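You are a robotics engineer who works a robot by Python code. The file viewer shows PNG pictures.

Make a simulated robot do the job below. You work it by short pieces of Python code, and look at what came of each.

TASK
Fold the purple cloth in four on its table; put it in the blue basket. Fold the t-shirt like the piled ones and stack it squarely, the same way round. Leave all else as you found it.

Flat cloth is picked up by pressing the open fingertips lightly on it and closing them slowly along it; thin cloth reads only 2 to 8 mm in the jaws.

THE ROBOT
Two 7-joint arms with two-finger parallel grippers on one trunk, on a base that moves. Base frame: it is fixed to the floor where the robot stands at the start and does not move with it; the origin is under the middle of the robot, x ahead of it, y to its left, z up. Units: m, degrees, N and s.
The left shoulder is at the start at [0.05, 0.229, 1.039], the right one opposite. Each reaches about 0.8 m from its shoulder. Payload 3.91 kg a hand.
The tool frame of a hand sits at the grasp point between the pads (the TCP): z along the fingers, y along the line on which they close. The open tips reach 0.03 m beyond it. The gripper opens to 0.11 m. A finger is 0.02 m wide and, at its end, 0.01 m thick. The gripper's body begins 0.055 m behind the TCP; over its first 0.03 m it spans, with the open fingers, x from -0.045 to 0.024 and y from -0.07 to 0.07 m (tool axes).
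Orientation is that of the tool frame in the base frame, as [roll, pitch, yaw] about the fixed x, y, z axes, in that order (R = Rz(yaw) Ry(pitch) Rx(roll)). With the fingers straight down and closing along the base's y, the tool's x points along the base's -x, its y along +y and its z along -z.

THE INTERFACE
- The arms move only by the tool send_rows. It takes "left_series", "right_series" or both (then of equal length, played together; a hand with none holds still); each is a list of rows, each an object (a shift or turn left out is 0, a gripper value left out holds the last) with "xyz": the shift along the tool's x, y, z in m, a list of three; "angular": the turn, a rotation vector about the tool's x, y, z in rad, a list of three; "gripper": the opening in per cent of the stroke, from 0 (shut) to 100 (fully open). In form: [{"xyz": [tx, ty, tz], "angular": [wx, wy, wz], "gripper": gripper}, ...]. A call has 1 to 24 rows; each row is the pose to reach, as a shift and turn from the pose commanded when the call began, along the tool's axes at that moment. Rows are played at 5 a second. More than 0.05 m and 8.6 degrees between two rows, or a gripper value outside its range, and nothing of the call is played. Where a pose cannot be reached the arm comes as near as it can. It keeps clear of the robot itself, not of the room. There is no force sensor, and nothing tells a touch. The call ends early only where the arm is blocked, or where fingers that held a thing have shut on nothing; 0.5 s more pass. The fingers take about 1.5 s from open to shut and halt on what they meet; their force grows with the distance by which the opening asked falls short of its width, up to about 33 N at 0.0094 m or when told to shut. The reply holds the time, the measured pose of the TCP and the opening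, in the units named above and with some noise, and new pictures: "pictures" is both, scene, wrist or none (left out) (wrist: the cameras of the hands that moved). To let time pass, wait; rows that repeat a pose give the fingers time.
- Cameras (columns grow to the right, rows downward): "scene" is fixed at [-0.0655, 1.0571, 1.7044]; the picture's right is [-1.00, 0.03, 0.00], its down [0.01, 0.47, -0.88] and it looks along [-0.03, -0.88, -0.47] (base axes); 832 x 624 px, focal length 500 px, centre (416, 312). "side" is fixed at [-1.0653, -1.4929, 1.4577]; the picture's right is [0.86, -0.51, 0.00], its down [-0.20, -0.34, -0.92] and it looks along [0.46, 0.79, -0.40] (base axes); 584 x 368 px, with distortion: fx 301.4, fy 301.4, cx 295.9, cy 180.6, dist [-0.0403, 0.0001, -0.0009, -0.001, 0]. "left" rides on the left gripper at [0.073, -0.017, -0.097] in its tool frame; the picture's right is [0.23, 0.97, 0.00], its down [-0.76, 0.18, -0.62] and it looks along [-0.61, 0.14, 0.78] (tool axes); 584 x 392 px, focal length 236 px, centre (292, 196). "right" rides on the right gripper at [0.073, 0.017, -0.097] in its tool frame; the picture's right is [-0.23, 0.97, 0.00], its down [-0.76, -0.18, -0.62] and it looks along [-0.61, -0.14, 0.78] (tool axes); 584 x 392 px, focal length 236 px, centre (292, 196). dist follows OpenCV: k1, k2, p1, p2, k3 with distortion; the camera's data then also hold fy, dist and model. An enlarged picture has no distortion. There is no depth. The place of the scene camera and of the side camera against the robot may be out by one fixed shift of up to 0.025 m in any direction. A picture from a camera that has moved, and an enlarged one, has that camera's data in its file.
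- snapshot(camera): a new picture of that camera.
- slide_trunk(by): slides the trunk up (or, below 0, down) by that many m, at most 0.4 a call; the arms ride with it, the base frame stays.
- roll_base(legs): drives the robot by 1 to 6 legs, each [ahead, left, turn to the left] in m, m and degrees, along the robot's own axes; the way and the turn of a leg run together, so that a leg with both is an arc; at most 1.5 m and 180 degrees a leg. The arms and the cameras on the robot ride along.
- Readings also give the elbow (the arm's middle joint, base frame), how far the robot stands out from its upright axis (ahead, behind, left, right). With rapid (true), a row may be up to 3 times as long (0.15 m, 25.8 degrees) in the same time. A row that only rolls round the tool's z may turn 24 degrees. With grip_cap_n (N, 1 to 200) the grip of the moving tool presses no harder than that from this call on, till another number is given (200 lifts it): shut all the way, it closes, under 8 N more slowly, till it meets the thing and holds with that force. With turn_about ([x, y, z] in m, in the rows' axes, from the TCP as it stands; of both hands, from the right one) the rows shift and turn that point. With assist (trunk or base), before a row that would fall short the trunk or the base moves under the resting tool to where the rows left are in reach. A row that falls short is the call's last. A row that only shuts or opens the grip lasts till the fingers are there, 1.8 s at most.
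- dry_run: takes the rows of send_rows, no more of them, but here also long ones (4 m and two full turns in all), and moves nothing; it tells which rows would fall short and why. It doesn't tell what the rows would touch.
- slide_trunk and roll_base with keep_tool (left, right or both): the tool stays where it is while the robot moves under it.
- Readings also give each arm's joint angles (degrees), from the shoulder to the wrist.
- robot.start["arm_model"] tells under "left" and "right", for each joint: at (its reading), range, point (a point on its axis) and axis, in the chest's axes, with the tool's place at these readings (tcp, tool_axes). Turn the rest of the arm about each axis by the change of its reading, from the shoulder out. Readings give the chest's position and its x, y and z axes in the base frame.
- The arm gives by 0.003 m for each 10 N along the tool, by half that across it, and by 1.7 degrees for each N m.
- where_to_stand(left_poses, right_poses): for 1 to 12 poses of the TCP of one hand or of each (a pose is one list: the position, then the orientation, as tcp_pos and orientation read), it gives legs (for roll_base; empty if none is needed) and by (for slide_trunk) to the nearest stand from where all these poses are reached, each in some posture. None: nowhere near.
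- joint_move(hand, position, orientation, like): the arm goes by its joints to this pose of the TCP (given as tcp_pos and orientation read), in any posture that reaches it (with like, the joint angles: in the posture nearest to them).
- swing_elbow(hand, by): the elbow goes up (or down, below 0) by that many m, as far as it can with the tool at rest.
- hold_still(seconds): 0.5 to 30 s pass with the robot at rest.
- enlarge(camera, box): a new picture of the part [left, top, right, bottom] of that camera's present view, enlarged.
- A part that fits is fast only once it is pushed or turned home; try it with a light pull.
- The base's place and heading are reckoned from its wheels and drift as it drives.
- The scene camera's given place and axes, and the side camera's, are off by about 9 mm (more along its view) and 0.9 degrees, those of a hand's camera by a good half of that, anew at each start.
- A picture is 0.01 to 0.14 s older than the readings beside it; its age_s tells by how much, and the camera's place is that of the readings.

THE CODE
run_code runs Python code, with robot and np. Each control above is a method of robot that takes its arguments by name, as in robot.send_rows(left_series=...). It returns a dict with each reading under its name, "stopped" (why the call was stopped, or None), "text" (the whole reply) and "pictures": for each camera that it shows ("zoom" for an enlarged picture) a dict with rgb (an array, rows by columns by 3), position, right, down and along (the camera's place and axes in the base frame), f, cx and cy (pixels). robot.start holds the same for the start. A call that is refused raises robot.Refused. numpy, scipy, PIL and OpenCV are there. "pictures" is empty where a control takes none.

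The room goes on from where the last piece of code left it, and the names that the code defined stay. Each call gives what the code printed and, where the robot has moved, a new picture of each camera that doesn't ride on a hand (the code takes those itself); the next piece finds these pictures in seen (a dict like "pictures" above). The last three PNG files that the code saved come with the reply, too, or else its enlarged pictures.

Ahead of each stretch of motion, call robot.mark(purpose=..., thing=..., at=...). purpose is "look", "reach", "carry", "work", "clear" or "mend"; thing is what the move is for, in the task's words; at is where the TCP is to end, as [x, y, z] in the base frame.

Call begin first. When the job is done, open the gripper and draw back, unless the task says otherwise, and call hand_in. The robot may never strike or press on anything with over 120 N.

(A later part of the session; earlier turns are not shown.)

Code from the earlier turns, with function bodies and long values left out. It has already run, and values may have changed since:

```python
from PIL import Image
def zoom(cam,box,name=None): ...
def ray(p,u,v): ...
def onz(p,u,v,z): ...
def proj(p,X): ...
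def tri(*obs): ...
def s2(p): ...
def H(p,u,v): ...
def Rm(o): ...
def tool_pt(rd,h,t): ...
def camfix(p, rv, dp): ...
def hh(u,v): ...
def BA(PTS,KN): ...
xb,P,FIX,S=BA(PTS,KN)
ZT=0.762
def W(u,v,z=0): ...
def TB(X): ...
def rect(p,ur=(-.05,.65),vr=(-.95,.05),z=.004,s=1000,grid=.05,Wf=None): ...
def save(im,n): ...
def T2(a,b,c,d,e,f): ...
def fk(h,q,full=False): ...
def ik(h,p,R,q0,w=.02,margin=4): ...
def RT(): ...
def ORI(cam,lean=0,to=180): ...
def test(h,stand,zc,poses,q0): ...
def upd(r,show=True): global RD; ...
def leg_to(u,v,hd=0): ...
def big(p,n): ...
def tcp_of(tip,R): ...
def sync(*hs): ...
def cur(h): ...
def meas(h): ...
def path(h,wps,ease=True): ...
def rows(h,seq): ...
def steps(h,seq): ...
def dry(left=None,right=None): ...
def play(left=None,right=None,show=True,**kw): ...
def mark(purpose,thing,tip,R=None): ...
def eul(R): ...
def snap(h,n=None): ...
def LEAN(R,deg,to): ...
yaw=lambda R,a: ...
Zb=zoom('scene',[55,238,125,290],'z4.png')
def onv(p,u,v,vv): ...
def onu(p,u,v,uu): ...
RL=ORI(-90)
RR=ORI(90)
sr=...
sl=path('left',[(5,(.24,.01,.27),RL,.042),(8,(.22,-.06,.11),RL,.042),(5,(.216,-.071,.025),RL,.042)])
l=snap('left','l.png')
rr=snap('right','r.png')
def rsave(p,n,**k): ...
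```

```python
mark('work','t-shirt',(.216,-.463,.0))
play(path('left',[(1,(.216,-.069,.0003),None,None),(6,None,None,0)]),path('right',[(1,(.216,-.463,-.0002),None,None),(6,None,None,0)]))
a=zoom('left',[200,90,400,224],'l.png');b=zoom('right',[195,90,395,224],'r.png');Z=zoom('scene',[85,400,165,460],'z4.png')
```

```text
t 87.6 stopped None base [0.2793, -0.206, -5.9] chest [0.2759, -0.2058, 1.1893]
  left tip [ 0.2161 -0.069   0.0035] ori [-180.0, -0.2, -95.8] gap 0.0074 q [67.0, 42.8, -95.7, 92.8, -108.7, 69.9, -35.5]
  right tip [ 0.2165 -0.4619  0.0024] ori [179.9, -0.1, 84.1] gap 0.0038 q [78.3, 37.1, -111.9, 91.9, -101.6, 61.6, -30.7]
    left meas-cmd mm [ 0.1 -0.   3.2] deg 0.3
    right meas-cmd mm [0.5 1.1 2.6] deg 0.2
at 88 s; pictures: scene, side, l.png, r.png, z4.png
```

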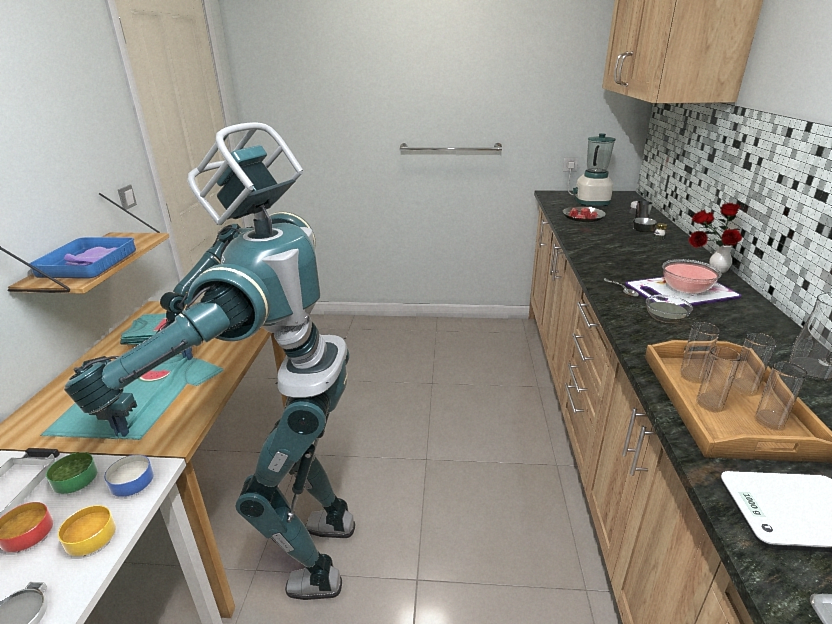

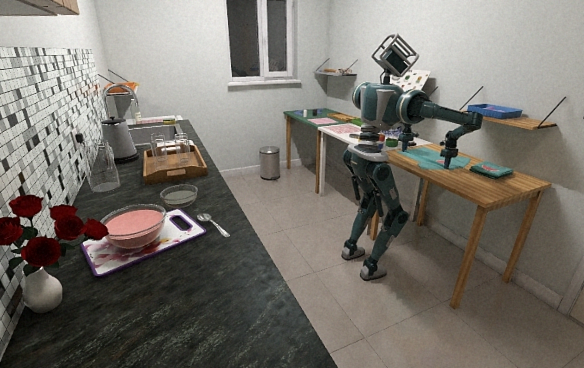

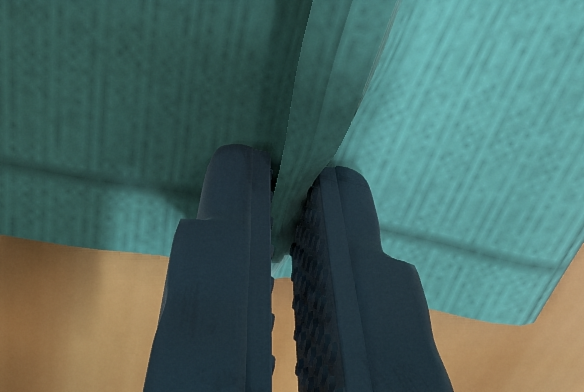

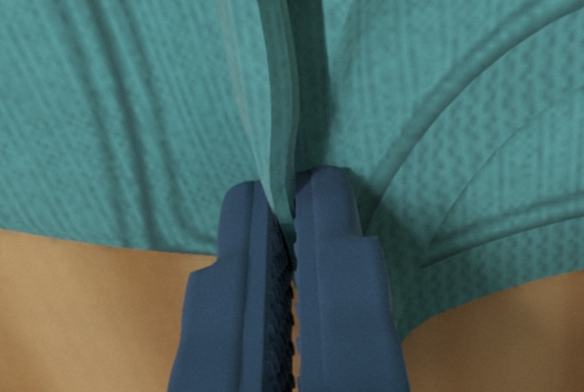

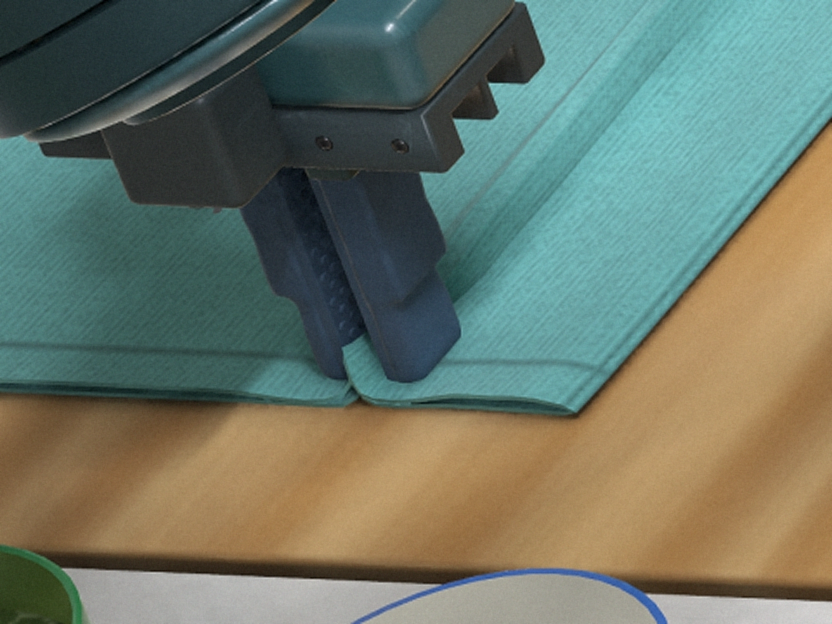

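```python
sl=path('left',[(3,(.220,-.0685,.03),ORI(-90,1,180),0),(5,(.262,-.0675,.12),ORI(-90,8,180),0),(5,(.322,-.067,.185),ORI(-90,15,180),0)])
sr=path('right',[(3,(.220,-.463,.03),ORI(90,1,180),0),(5,(.262,-.464,.12),ORI(90,8,180),0),(5,(.322,-.4645,.185),ORI(90,15,180),0)])
dry(sl,sr)
mark('work','t-shirt',(.322,-.4645,.185),ORI(90,15,180))
play(sl,sr)
l=snap('left','l.png');Z=zoom('scene',[30,310,230,460],'z4.png');Zs=zoom('side',[385,115,495,184],'z5.png')
```

```text
left 13 (np.float64(0.022), np.float64(1.4))
right 13 (np.float64(0.022), np.float64(1.4))
every row is in reach
t 90.6 stopped None base [0.2793, -0.206, -5.9] chest [0.2773, -0.2059, 1.1884]
  left tip [ 0.3222 -0.0667  0.1855] ori [-164.9, 0.2, -95.9] gap 0.0036 q [84.8, 43.1, -87.7, 92.9, -105.8, 79.4, -38.7]
  right tip [ 0.3227 -0.4641  0.1855] ori [165.2, -0.1, 84.1] gap 0.0038 q [96.1, 38.8, -103.6, 91.7, -97.7, 71.1, -35.2]
    left meas-cmd mm [0.2 0.3 0.5] deg 0.2
    right meas-cmd mm [0.7 0.4 0.5] deg 0.2
at 92 s; pictures: scene, side, l.png, z4.png, z5.png
```

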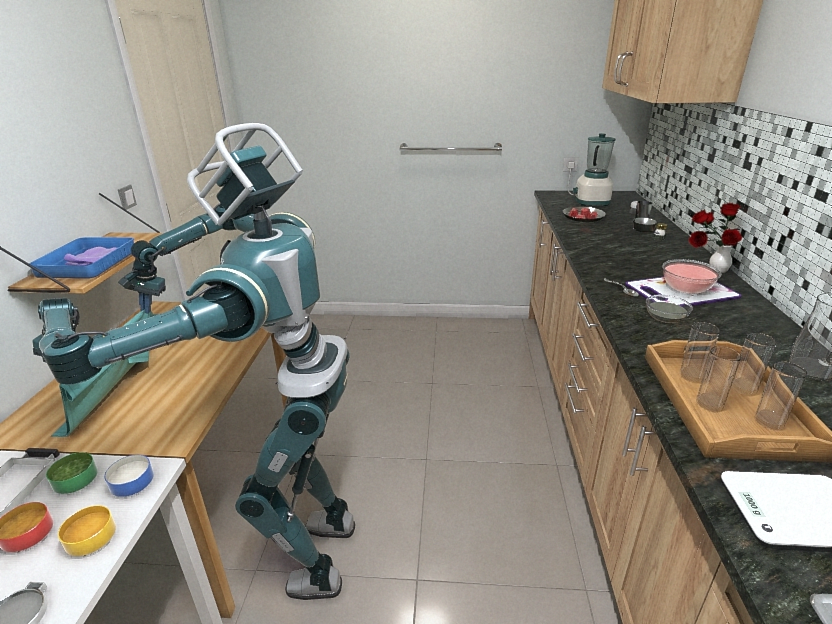

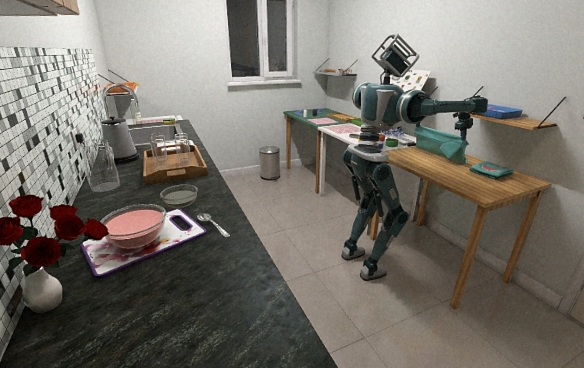

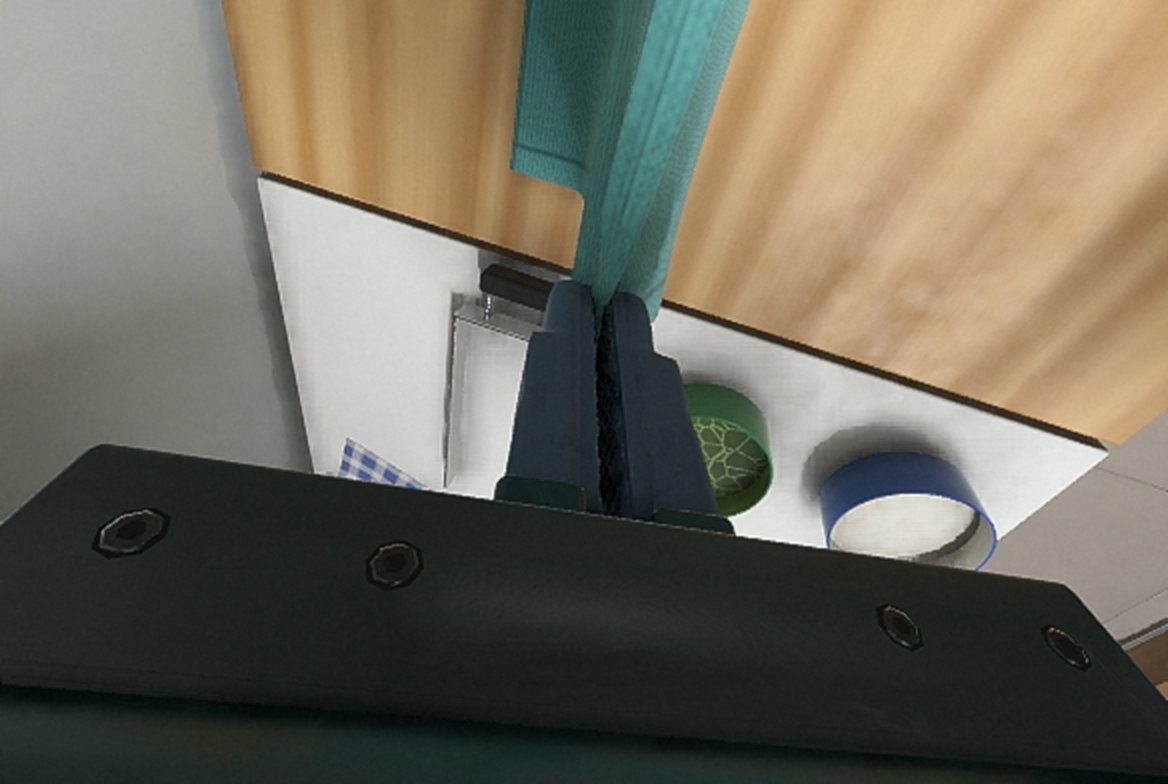

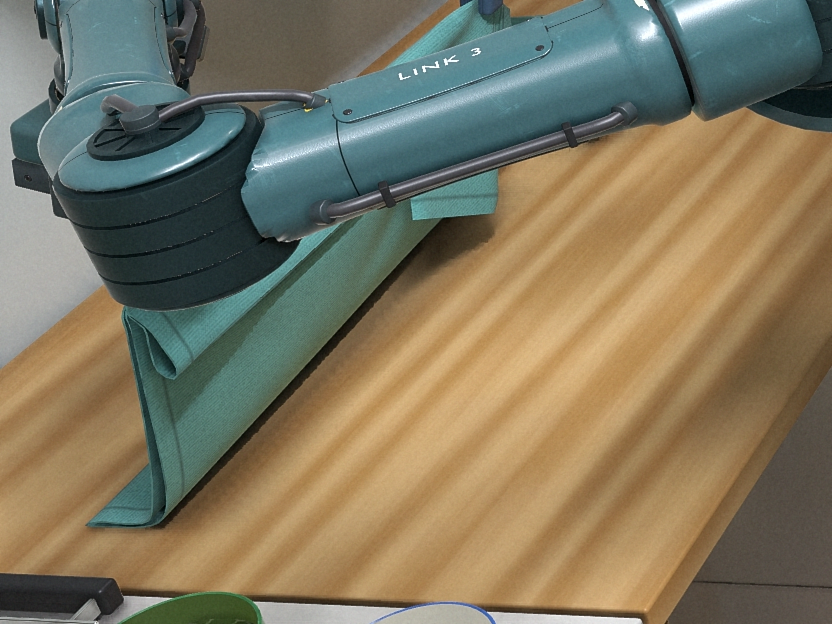

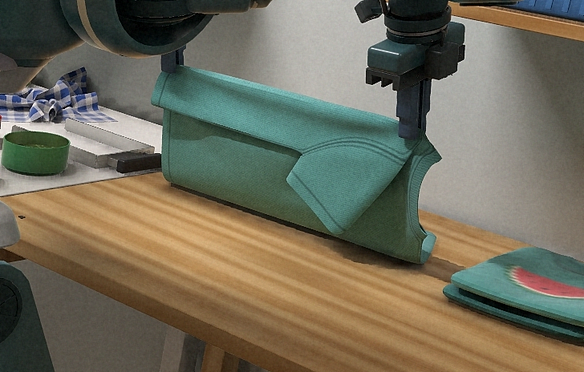

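```python
s=FIX('scene',Z);d=FIX('side',Zs)
for n,a,b in(('sleeve tip',(496,212),(335,233)),('sleeve low corner',(412,218),(287,180)),('flap hem corner',(172,378),(152,102)),('body hem bottom',(158,524),(168,183))):
    X,r_=tri((s,*a),(d,*b));print(n,TB(X),r_)
print('far hem corner',TB(onz(s,87,525,ZT+.003)))
rr=snap('right','r.png');a=zoom('side',[435,135,480,170],'z5.png')
```

```text
sleeve tip [ 0.3148 -0.3914  0.0356] [0.0014, 0.0014]
sleeve low corner [ 0.316  -0.3038  0.0854] [0.0013, 0.0013]
flap hem corner [ 0.3118 -0.0523  0.1323] [0.0008, 0.0008]
body hem bottom [ 0.3696 -0.0551  0.0028] [0.0008, 0.0008]
far hem corner [ 0.4187 -0.0521  0.003 ]
at 92 s; pictures: r.png, z5.png
```

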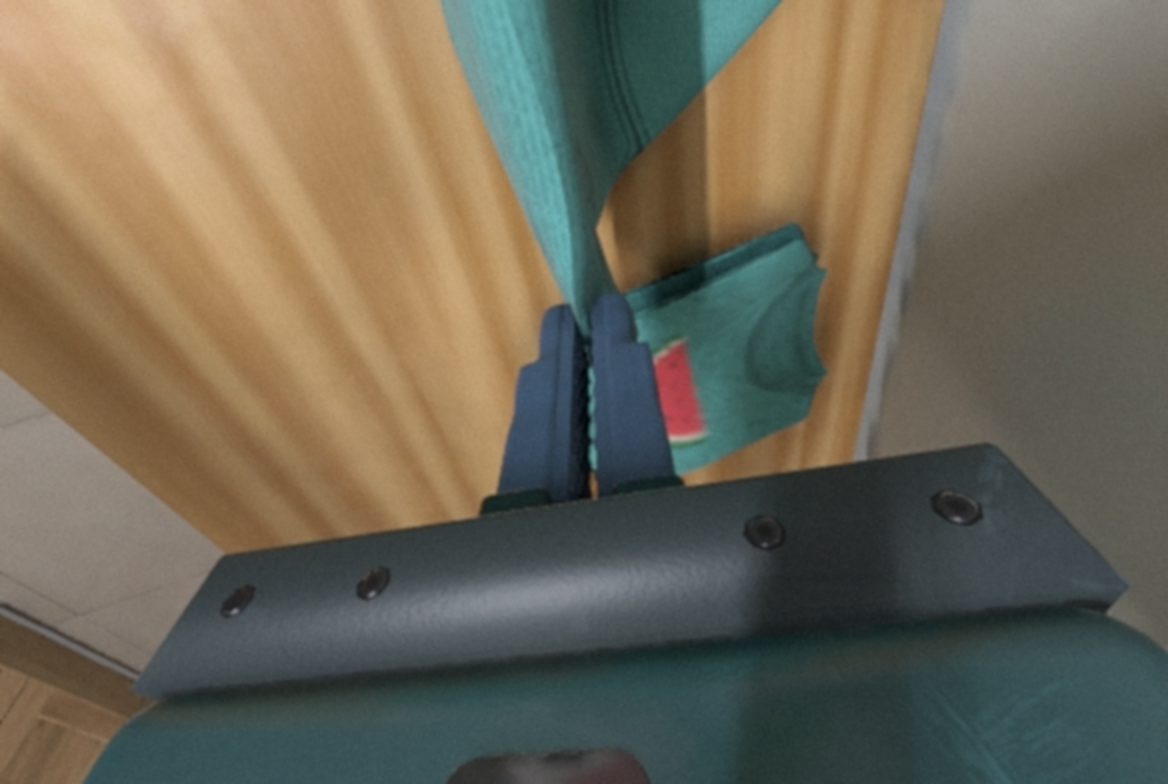

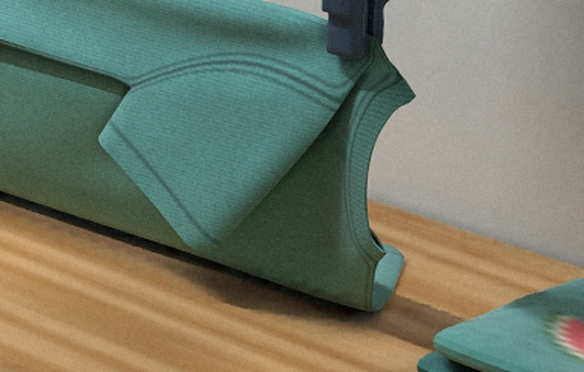

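```python
wp=[(2,.312,.158,15),(3,.272,.128,16),(4,.215,.065,18),(3,.168,.030,21),(3,.136,.014,23)]
sl=path('left',[(n,(u,-.067,z),ORI(-90,a,180),0) for n,u,z,a in wp]);sr=path('right',[(n,(u,-.4645,z),ORI(90,a,180),0) for n,u,z,a in wp])
dry(sl,sr)
mark('work','t-shirt',(.136,-.4645,.014),ORI(90,23,180))
play(sl,sr)
l=snap('left','l.png');Z=zoom('scene',[50,330,230,465],'z4.png');Zs=zoom('side',[385,130,485,193],'z5.png')
```

```text
left 15 (np.float64(0.023), np.float64(1.0))
right 15 (np.float64(0.023), np.float64(1.0))
every row is in reach
t 95.4 stopped None base [0.2793, -0.206, -5.9] chest [0.277, -0.2059, 1.1884]
  left tip [ 0.1353 -0.0666  0.0143] ori [-157.0, -0.1, -96.0] gap 0.0036 q [57.5, 57.4, -100.9, 125.8, -152.6, 67.6, -4.5]
  right tip [ 0.1358 -0.4633  0.0144] ori [156.9, -0.2, 84.2] gap 0.0036 q [73.3, 49.4, -118.7, 125.1, -151.1, 65.4, 7.4]
    left meas-cmd mm [-0.7  0.4  0.3] deg 0.1
    right meas-cmd mm [-0.2  1.2  0.4] deg 0.3
at 96 s; pictures: scene, side, l.png, z4.png, z5.png
```

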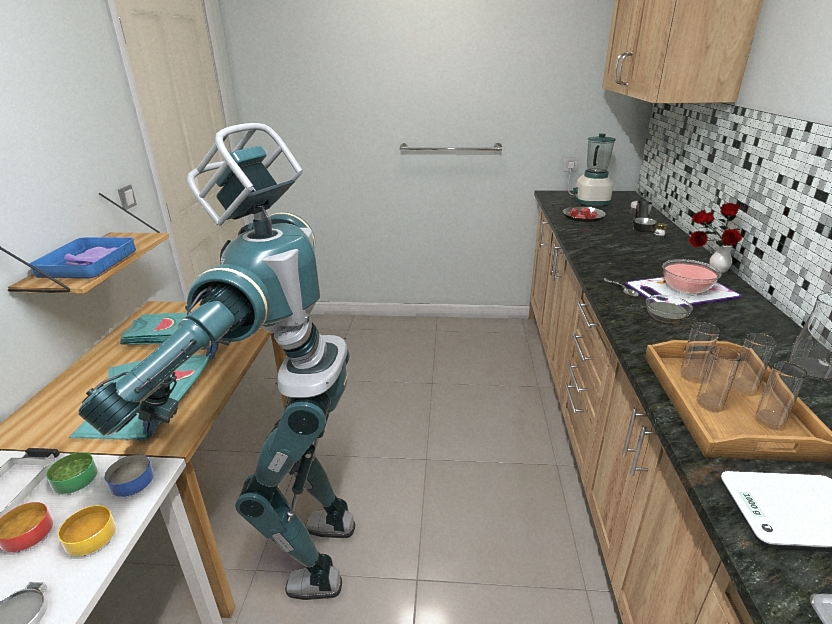

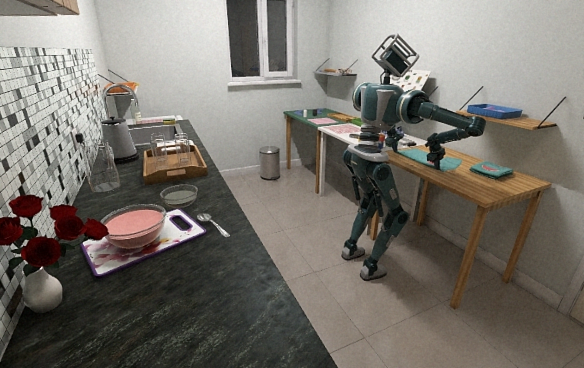

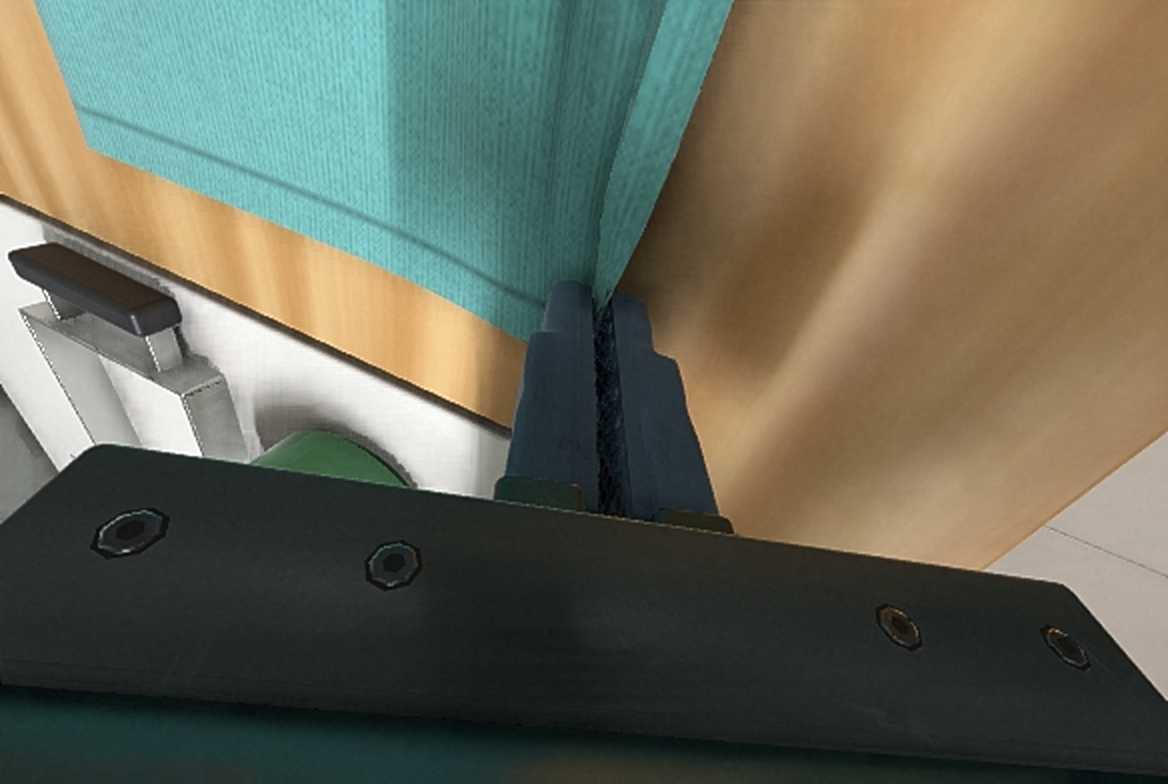

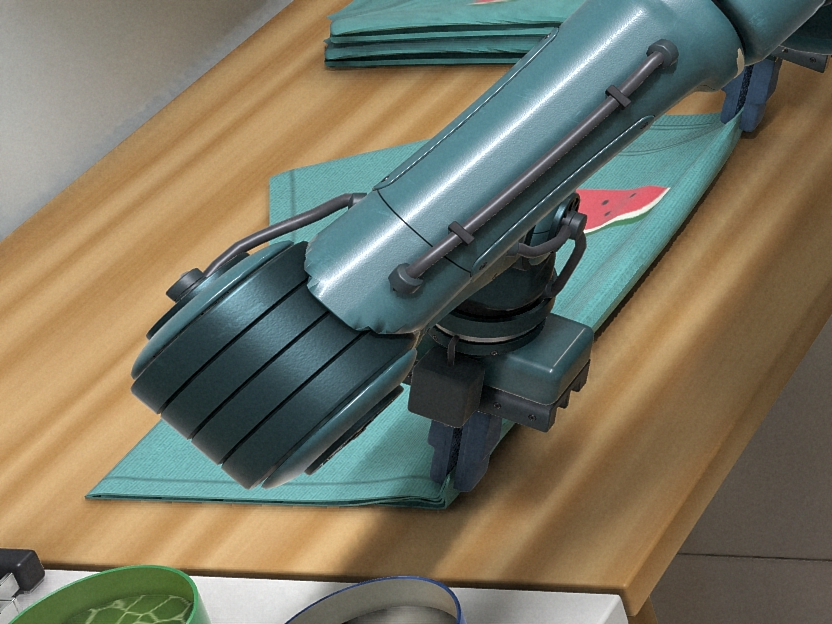

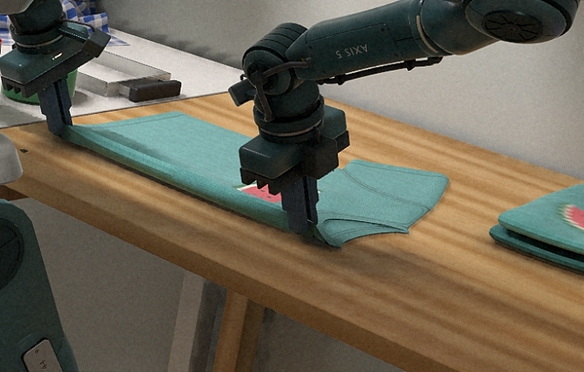

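```python
hb=TB(onz(FIX('scene',Z),86,495,ZT+.004));print(hb,TB(onz(l,*hh(87,147),ZT+.004)))
uc=hb[0]-.077
wp=[(3,.128,.022,23,.036),(3,.135,.06,18,.042),(5,.24,.07,4,.042),(3,uc,.035,0,.042)]
sl=path('left',[(n,(u,-.068,z),ORI(-90,a,180),g) for n,u,z,a,g in wp]);sr=path('right',[(n,(u,-.4635,z),ORI(90,a,180),g) for n,u,z,a,g in wp])
dry(sl,sr)
mark('clear','t-shirt',(.135,-.4635,.06))
play(sl[:6],sr[:6],show=False)
mark('reach','t-shirt',(uc,-.4635,.035))
play(sl[6:],sr[6:])
l=snap('left');rr=snap('right')
Z=zoom('scene',[50,330,230,465],'z4.png');Zs=zoom('side',[385,130,485,193],'z5.png')
save(np.hstack([rect(l,ur=(.08,.44),vr=(-.2,0),s=2500,grid=.02),rect(rr,ur=(.08,.44),vr=(-.54,-.34),s=2500,grid=.02)]),'c.png')
```

```text
[ 0.3644 -0.0504  0.004 ] [ 0.3657 -0.0433  0.004 ]
left 14 (np.float64(0.028), np.float64(2.8))
right 14 (np.float64(0.028), np.float64(2.8))
every row is in reach
t 99.3 stopped None base [0.2793, -0.206, -5.9] chest [0.2769, -0.2059, 1.1891]
  left tip [ 0.287  -0.068   0.0348] ori [-180.0, 0.0, -96.1] gap 0.0421 q [70.9, 35.7, -91.7, 77.3, -102.6, 74.2, -46.3]
  right tip [ 0.287  -0.4629  0.0351] ori [179.9, 0.0, 84.2] gap 0.0425 q [80.3, 31.2, -107.1, 76.5, -93.4, 66.6, -43.1]
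    left meas-cmd mm [-0.4 -0.  -0.2] deg 0.1
    right meas-cmd mm [-0.4  0.6  0.1] deg 0.2
at 99 s; pictures: scene, side, z4.png, z5.png, c.png
```

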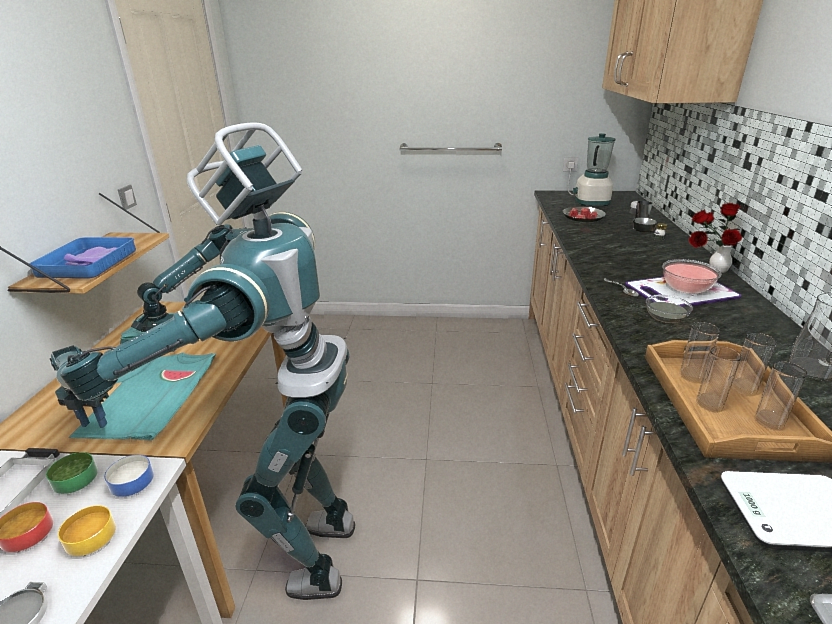

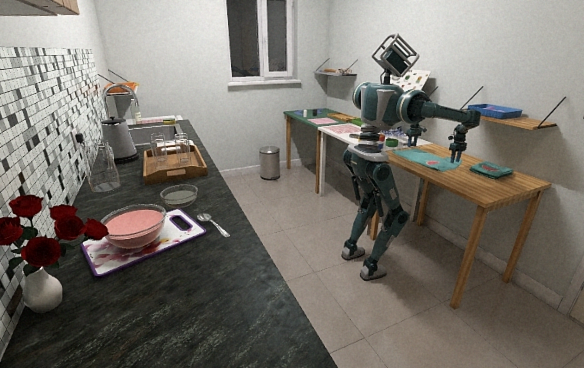

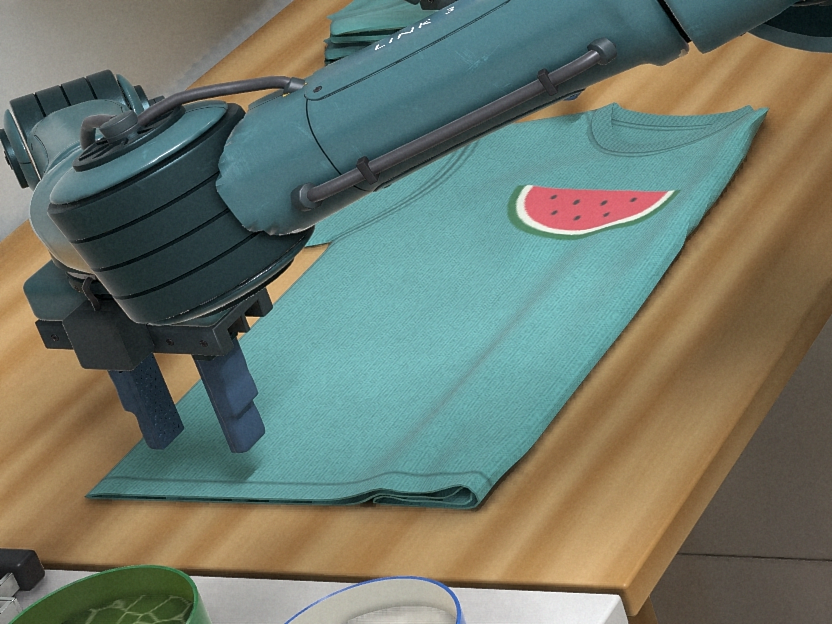

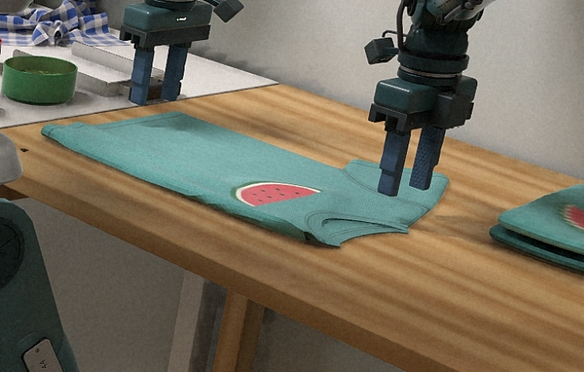

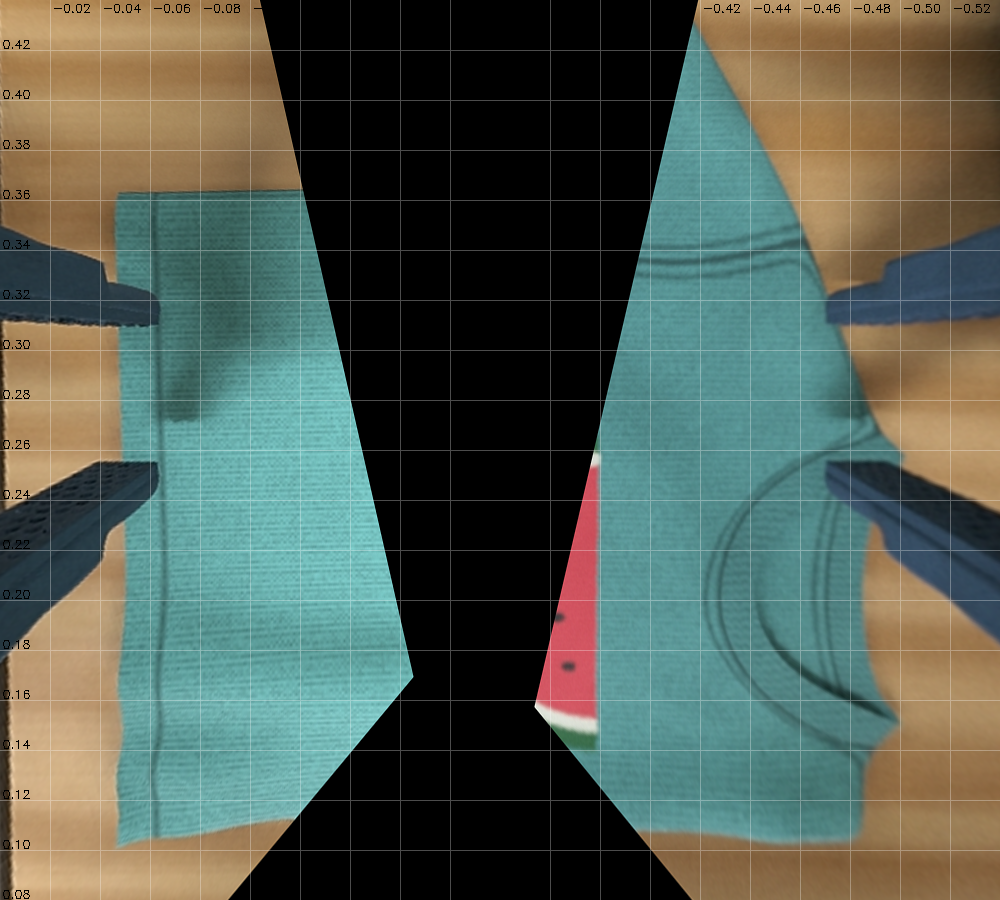

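```python
mark('reach','t-shirt',(.290,-.460,.0))
play(path('left',[(3,(.286,-.065,.008),None,None),(2,(.286,-.065,.0005),None,None)]),path('right',[(3,(.290,-.460,.008),None,None),(2,(.290,-.460,0),None,None)]))
mark('work','t-shirt',(.290,-.460,.0))
play(path('left',[(5,None,None,0)]),path('right',[(5,None,None,0)]))
a=zoom('left',[200,90,400,224],'l.png');b=zoom('right',[195,90,395,224],'r.png');Z=zoom('scene',[65,395,160,466],'z4.png')
```

```text
t 100.6 stopped None base [0.2793, -0.206, -5.9] chest [0.276, -0.2057, 1.1894]
  left tip [ 0.2865 -0.0638  0.0038] ori [-179.8, 0.2, -95.9] gap 0.0421 q [68.0, 34.3, -92.5, 73.6, -104.1, 70.8, -47.7]
  right tip [ 0.2897 -0.4596  0.0023] ori [179.7, 0.1, 84.2] gap 0.0425 q [76.6, 28.5, -107.5, 71.4, -94.5, 63.6, -44.5]
    left meas-cmd mm [0.5 1.2 3.3] deg 0.3
    right meas-cmd mm [-0.3  0.4  2.3] deg 0.4
t 107.8 stopped None base [0.2793, -0.206, -5.9] chest [0.2762, -0.2057, 1.1881]
  left tip [ 0.2864 -0.065   0.0041] ori [-179.8, 0.2, -96.0] gap 0.0076 q [68.1, 34.3, -92.5, 73.8, -104.1, 71.0, -47.5]
  right tip [ 0.2901 -0.4588  0.0025] ori [179.8, -0.2, 84.0] gap 0.0038 q [77.7, 28.2, -109.3, 71.4, -92.8, 62.6, -44.4]
    left meas-cmd mm [0.4 0.  3.6] deg 0.3
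    right meas-cmd mm [0.1 1.2 2.5] deg 0.3
at 108 s; pictures: scene, side, l.png, r.png, z4.png
```

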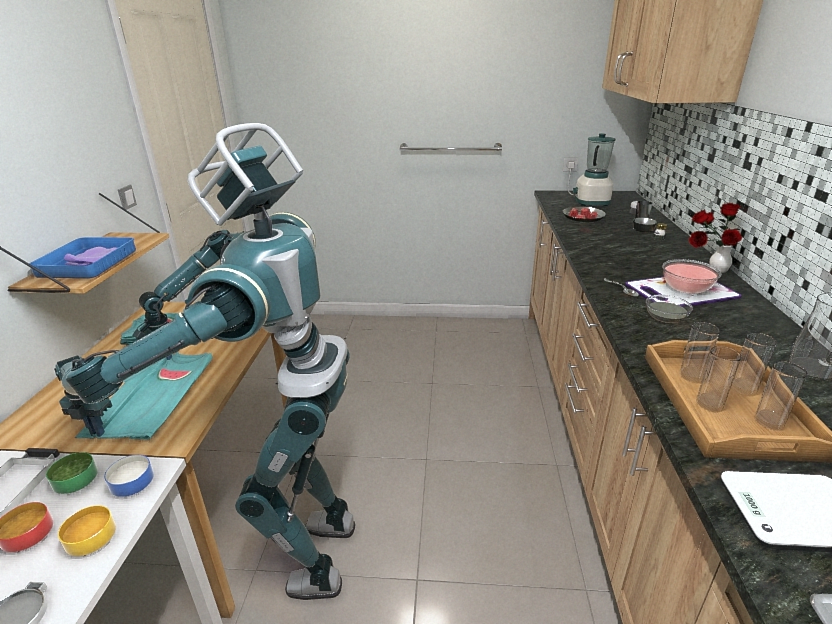

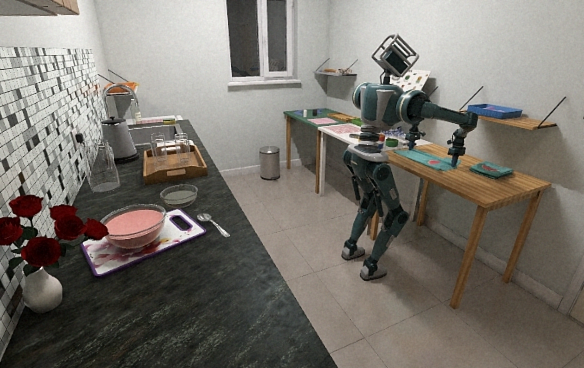

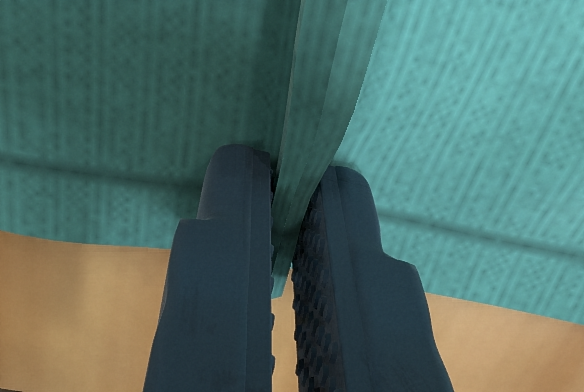

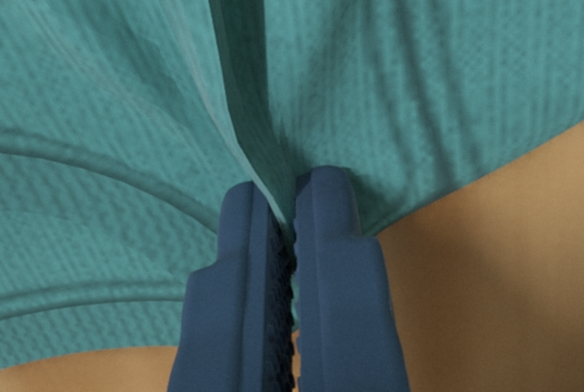

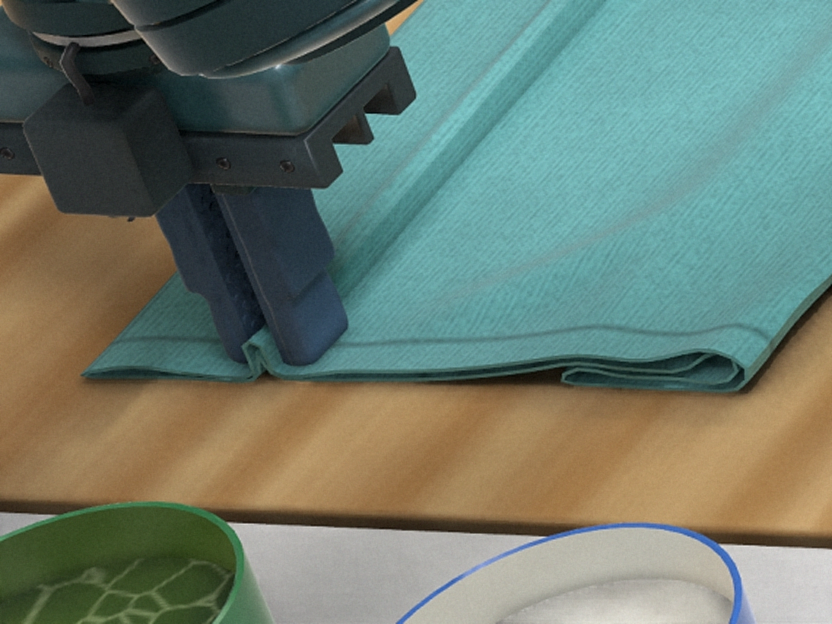

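```python
wp=[(3,.280,.032,0),(4,.238,.105,3),(4,.175,.152,8),(3,.115,.168,14)]
sl=path('left',[(n,(u-.002,-.0635,z),ORI(-90,a,0),0) for n,u,z,a in wp]);sr=path('right',[(n,(u+.002,-.4612,z),ORI(90,a,0),0) for n,u,z,a in wp])
dry(sl,sr)
mark('work','t-shirt',(.117,-.4612,.168),ORI(90,14,0))
play(sl,sr)
l=snap('left','l.png');Z=zoom('scene',[60,310,240,445],'z4.png');Zs=zoom('side',[385,120,485,183],'z5.png')
```

```text
left 14 (np.float64(0.023), np.float64(2.0))
right 14 (np.float64(0.023), np.float64(2.0))
every row is in reach
t 111.1 stopped None base [0.2793, -0.206, -5.9] chest [0.2771, -0.2056, 1.1896]
  left tip [ 0.1131 -0.0624  0.1683] ori [166.2, -0.1, -95.9] gap 0.0034 q [80.1, 54.9, -87.1, 117.2, -85.1, 94.2, -27.3]
  right tip [ 0.1172 -0.461   0.1683] ori [-166.2, -0.1, 84.0] gap 0.0038 q [95.6, 48.1, -105.5, 115.4, -78.7, 83.7, -25.3]
    left meas-cmd mm [0.1 1.1 0.3] deg 0.2
    right meas-cmd mm [0.2 0.2 0.3] deg 0.2
at 113 s; pictures: scene, side, l.png, z4.png, z5.png
```

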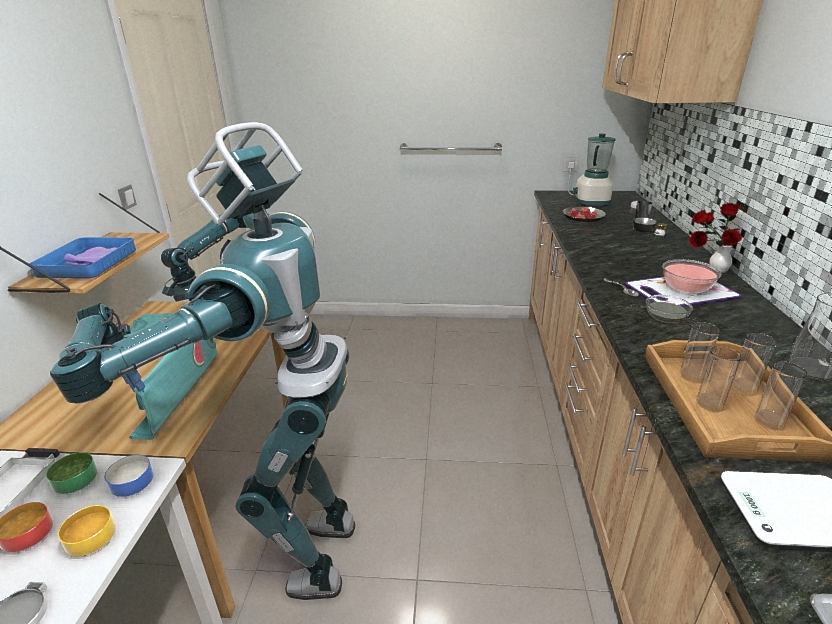

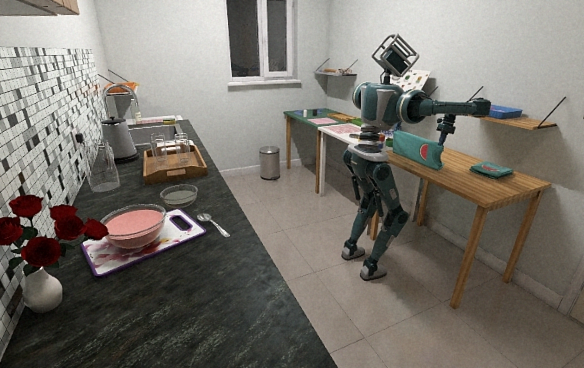

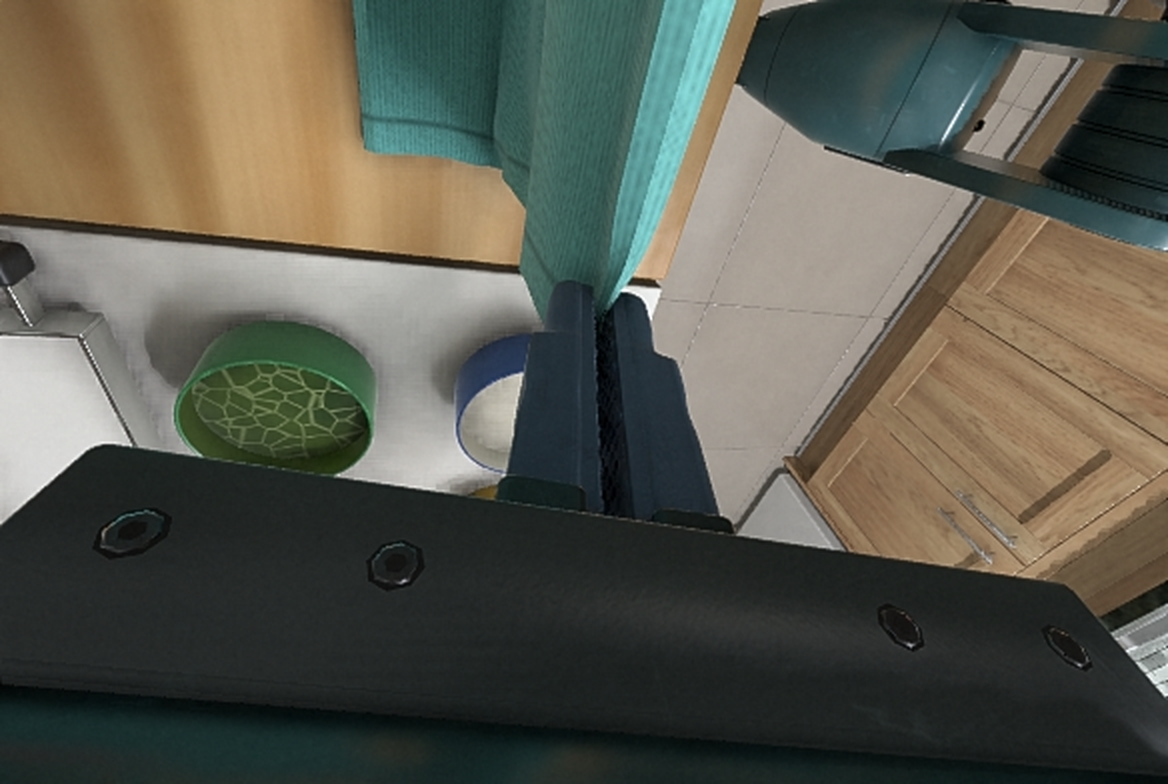

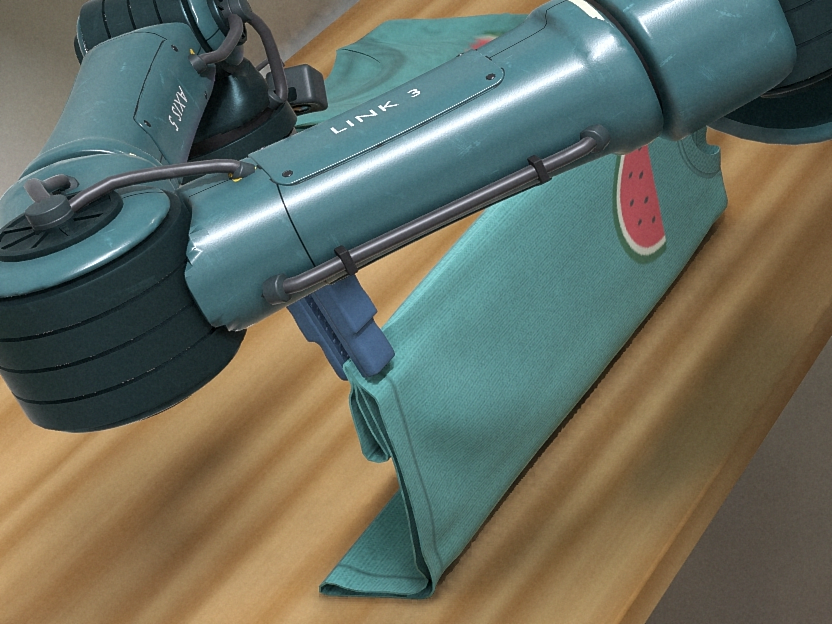

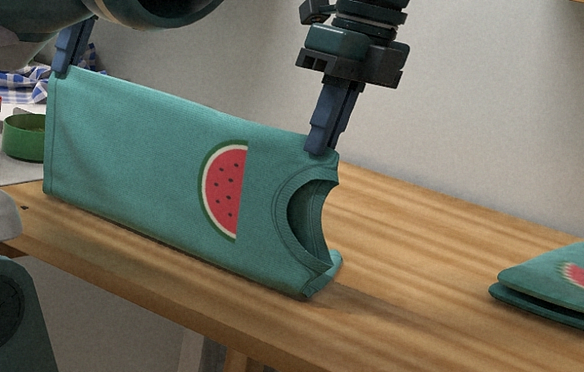

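```python
rr=snap('right','r.png');a=zoom('right',[250,0,490,161],'z5.png')
s=FIX('scene',Z);print('flap edge',TB(onz(s,321,589,ZT+.006)),'foot',TB(onz(s,434,596,ZT+.002)),TB(onz(l,*hh(365,150),ZT+.006)))
```

```text
flap edge [ 0.1889 -0.0565  0.006 ] foot [ 0.1202 -0.0586  0.002 ] [ 0.1877 -0.0523  0.006 ]
at 113 s; pictures: r.png, z5.png
```

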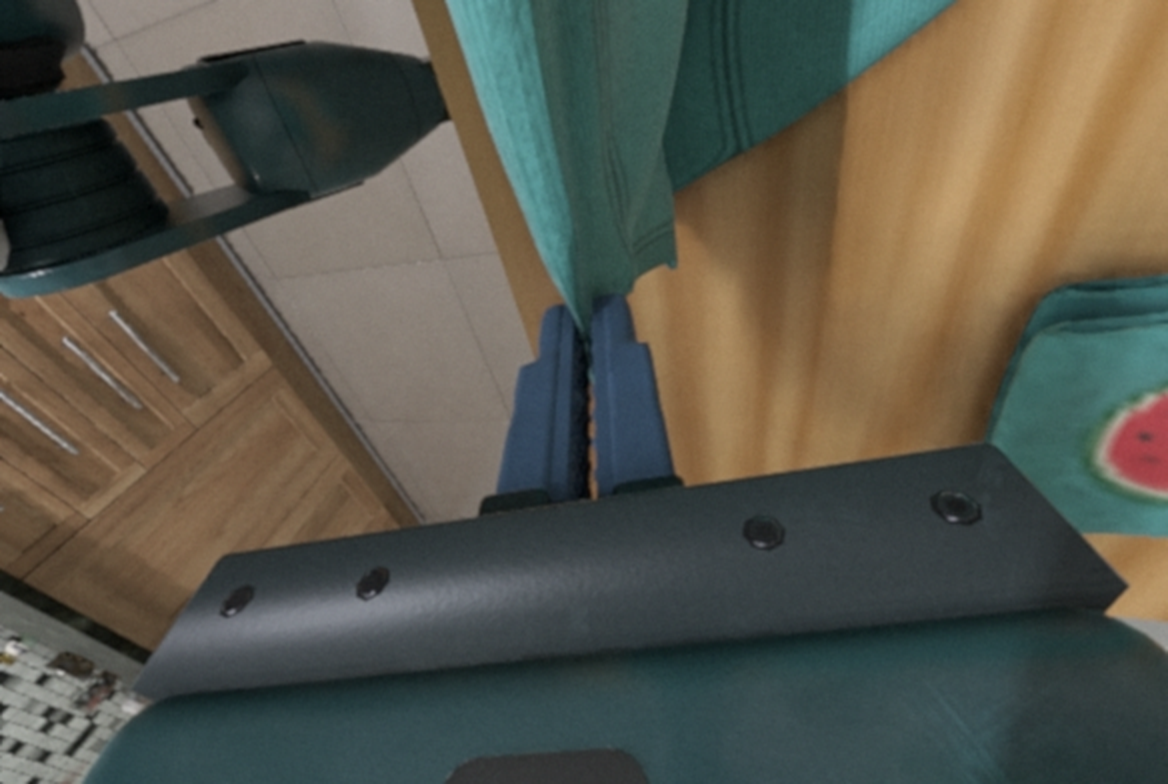

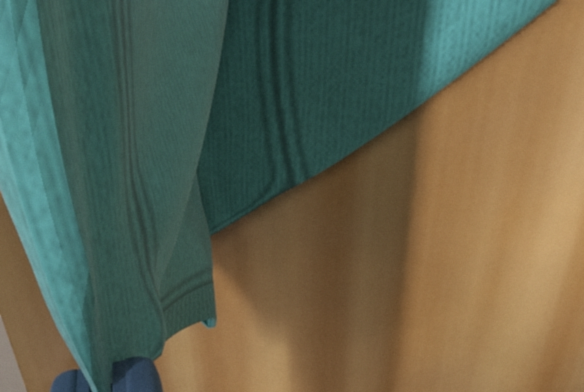

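```python
print(TB(onz(rr,*hh(686,2),ZT+.02)))
wp=[(2,.127,.153,14),(3,.165,.134,13),(4,.207,.075,12),(3,.247,.032,14),(3,.277,.014,17)]
sl=path('left',[(n,(u-.001,-.0635,z),ORI(-90,a,0),0) for n,u,z,a in wp]);sr=path('right',[(n,(u+.002,-.4612,z),ORI(90,a,0),0) for n,u,z,a in wp])
dry(sl,sr)
mark('work','t-shirt',(.279,-.4612,.014),ORI(90,17,0))
play(sl,sr)
l=snap('left');rr=snap('right')
Z=zoom('scene',[60,330,230,458],'z4.png');Zs=zoom('side',[385,130,485,193],'z5.png')
save(np.hstack([rect(l,ur=(.06,.36),vr=(-.2,0),z=.01,s=2500,grid=.02),rect(rr,ur=(.06,.36),vr=(-.54,-.34),z=.01,s=2500,grid=.02)]),'c.png')
```

```text
[ 0.1421 -0.3933  0.02  ]
left 15 (np.float64(0.021), np.float64(1.0))
right 15 (np.float64(0.021), np.float64(1.0))
every row is in reach
t 116.5 stopped None base [0.2793, -0.206, -5.9] chest [0.277, -0.2059, 1.1888]
  left tip [ 0.2762 -0.0634  0.0136] ori [162.9, 0.2, -96.3] gap 0.0034 q [69.8, 24.8, -92.2, 53.7, -90.4, 85.6, -61.1]
  right tip [ 0.2791 -0.4602  0.0141] ori [-163.2, 0.1, 84.3] gap 0.0038 q [75.4, 19.7, -105.1, 51.4, -79.5, 80.4, -59.9]
    left meas-cmd mm [ 0.2  0.1 -0.4] deg 0.4
    right meas-cmd mm [0.1 1.  0.1] deg 0.4
at 117 s; pictures: scene, side, z4.png, z5.png, c.png
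```

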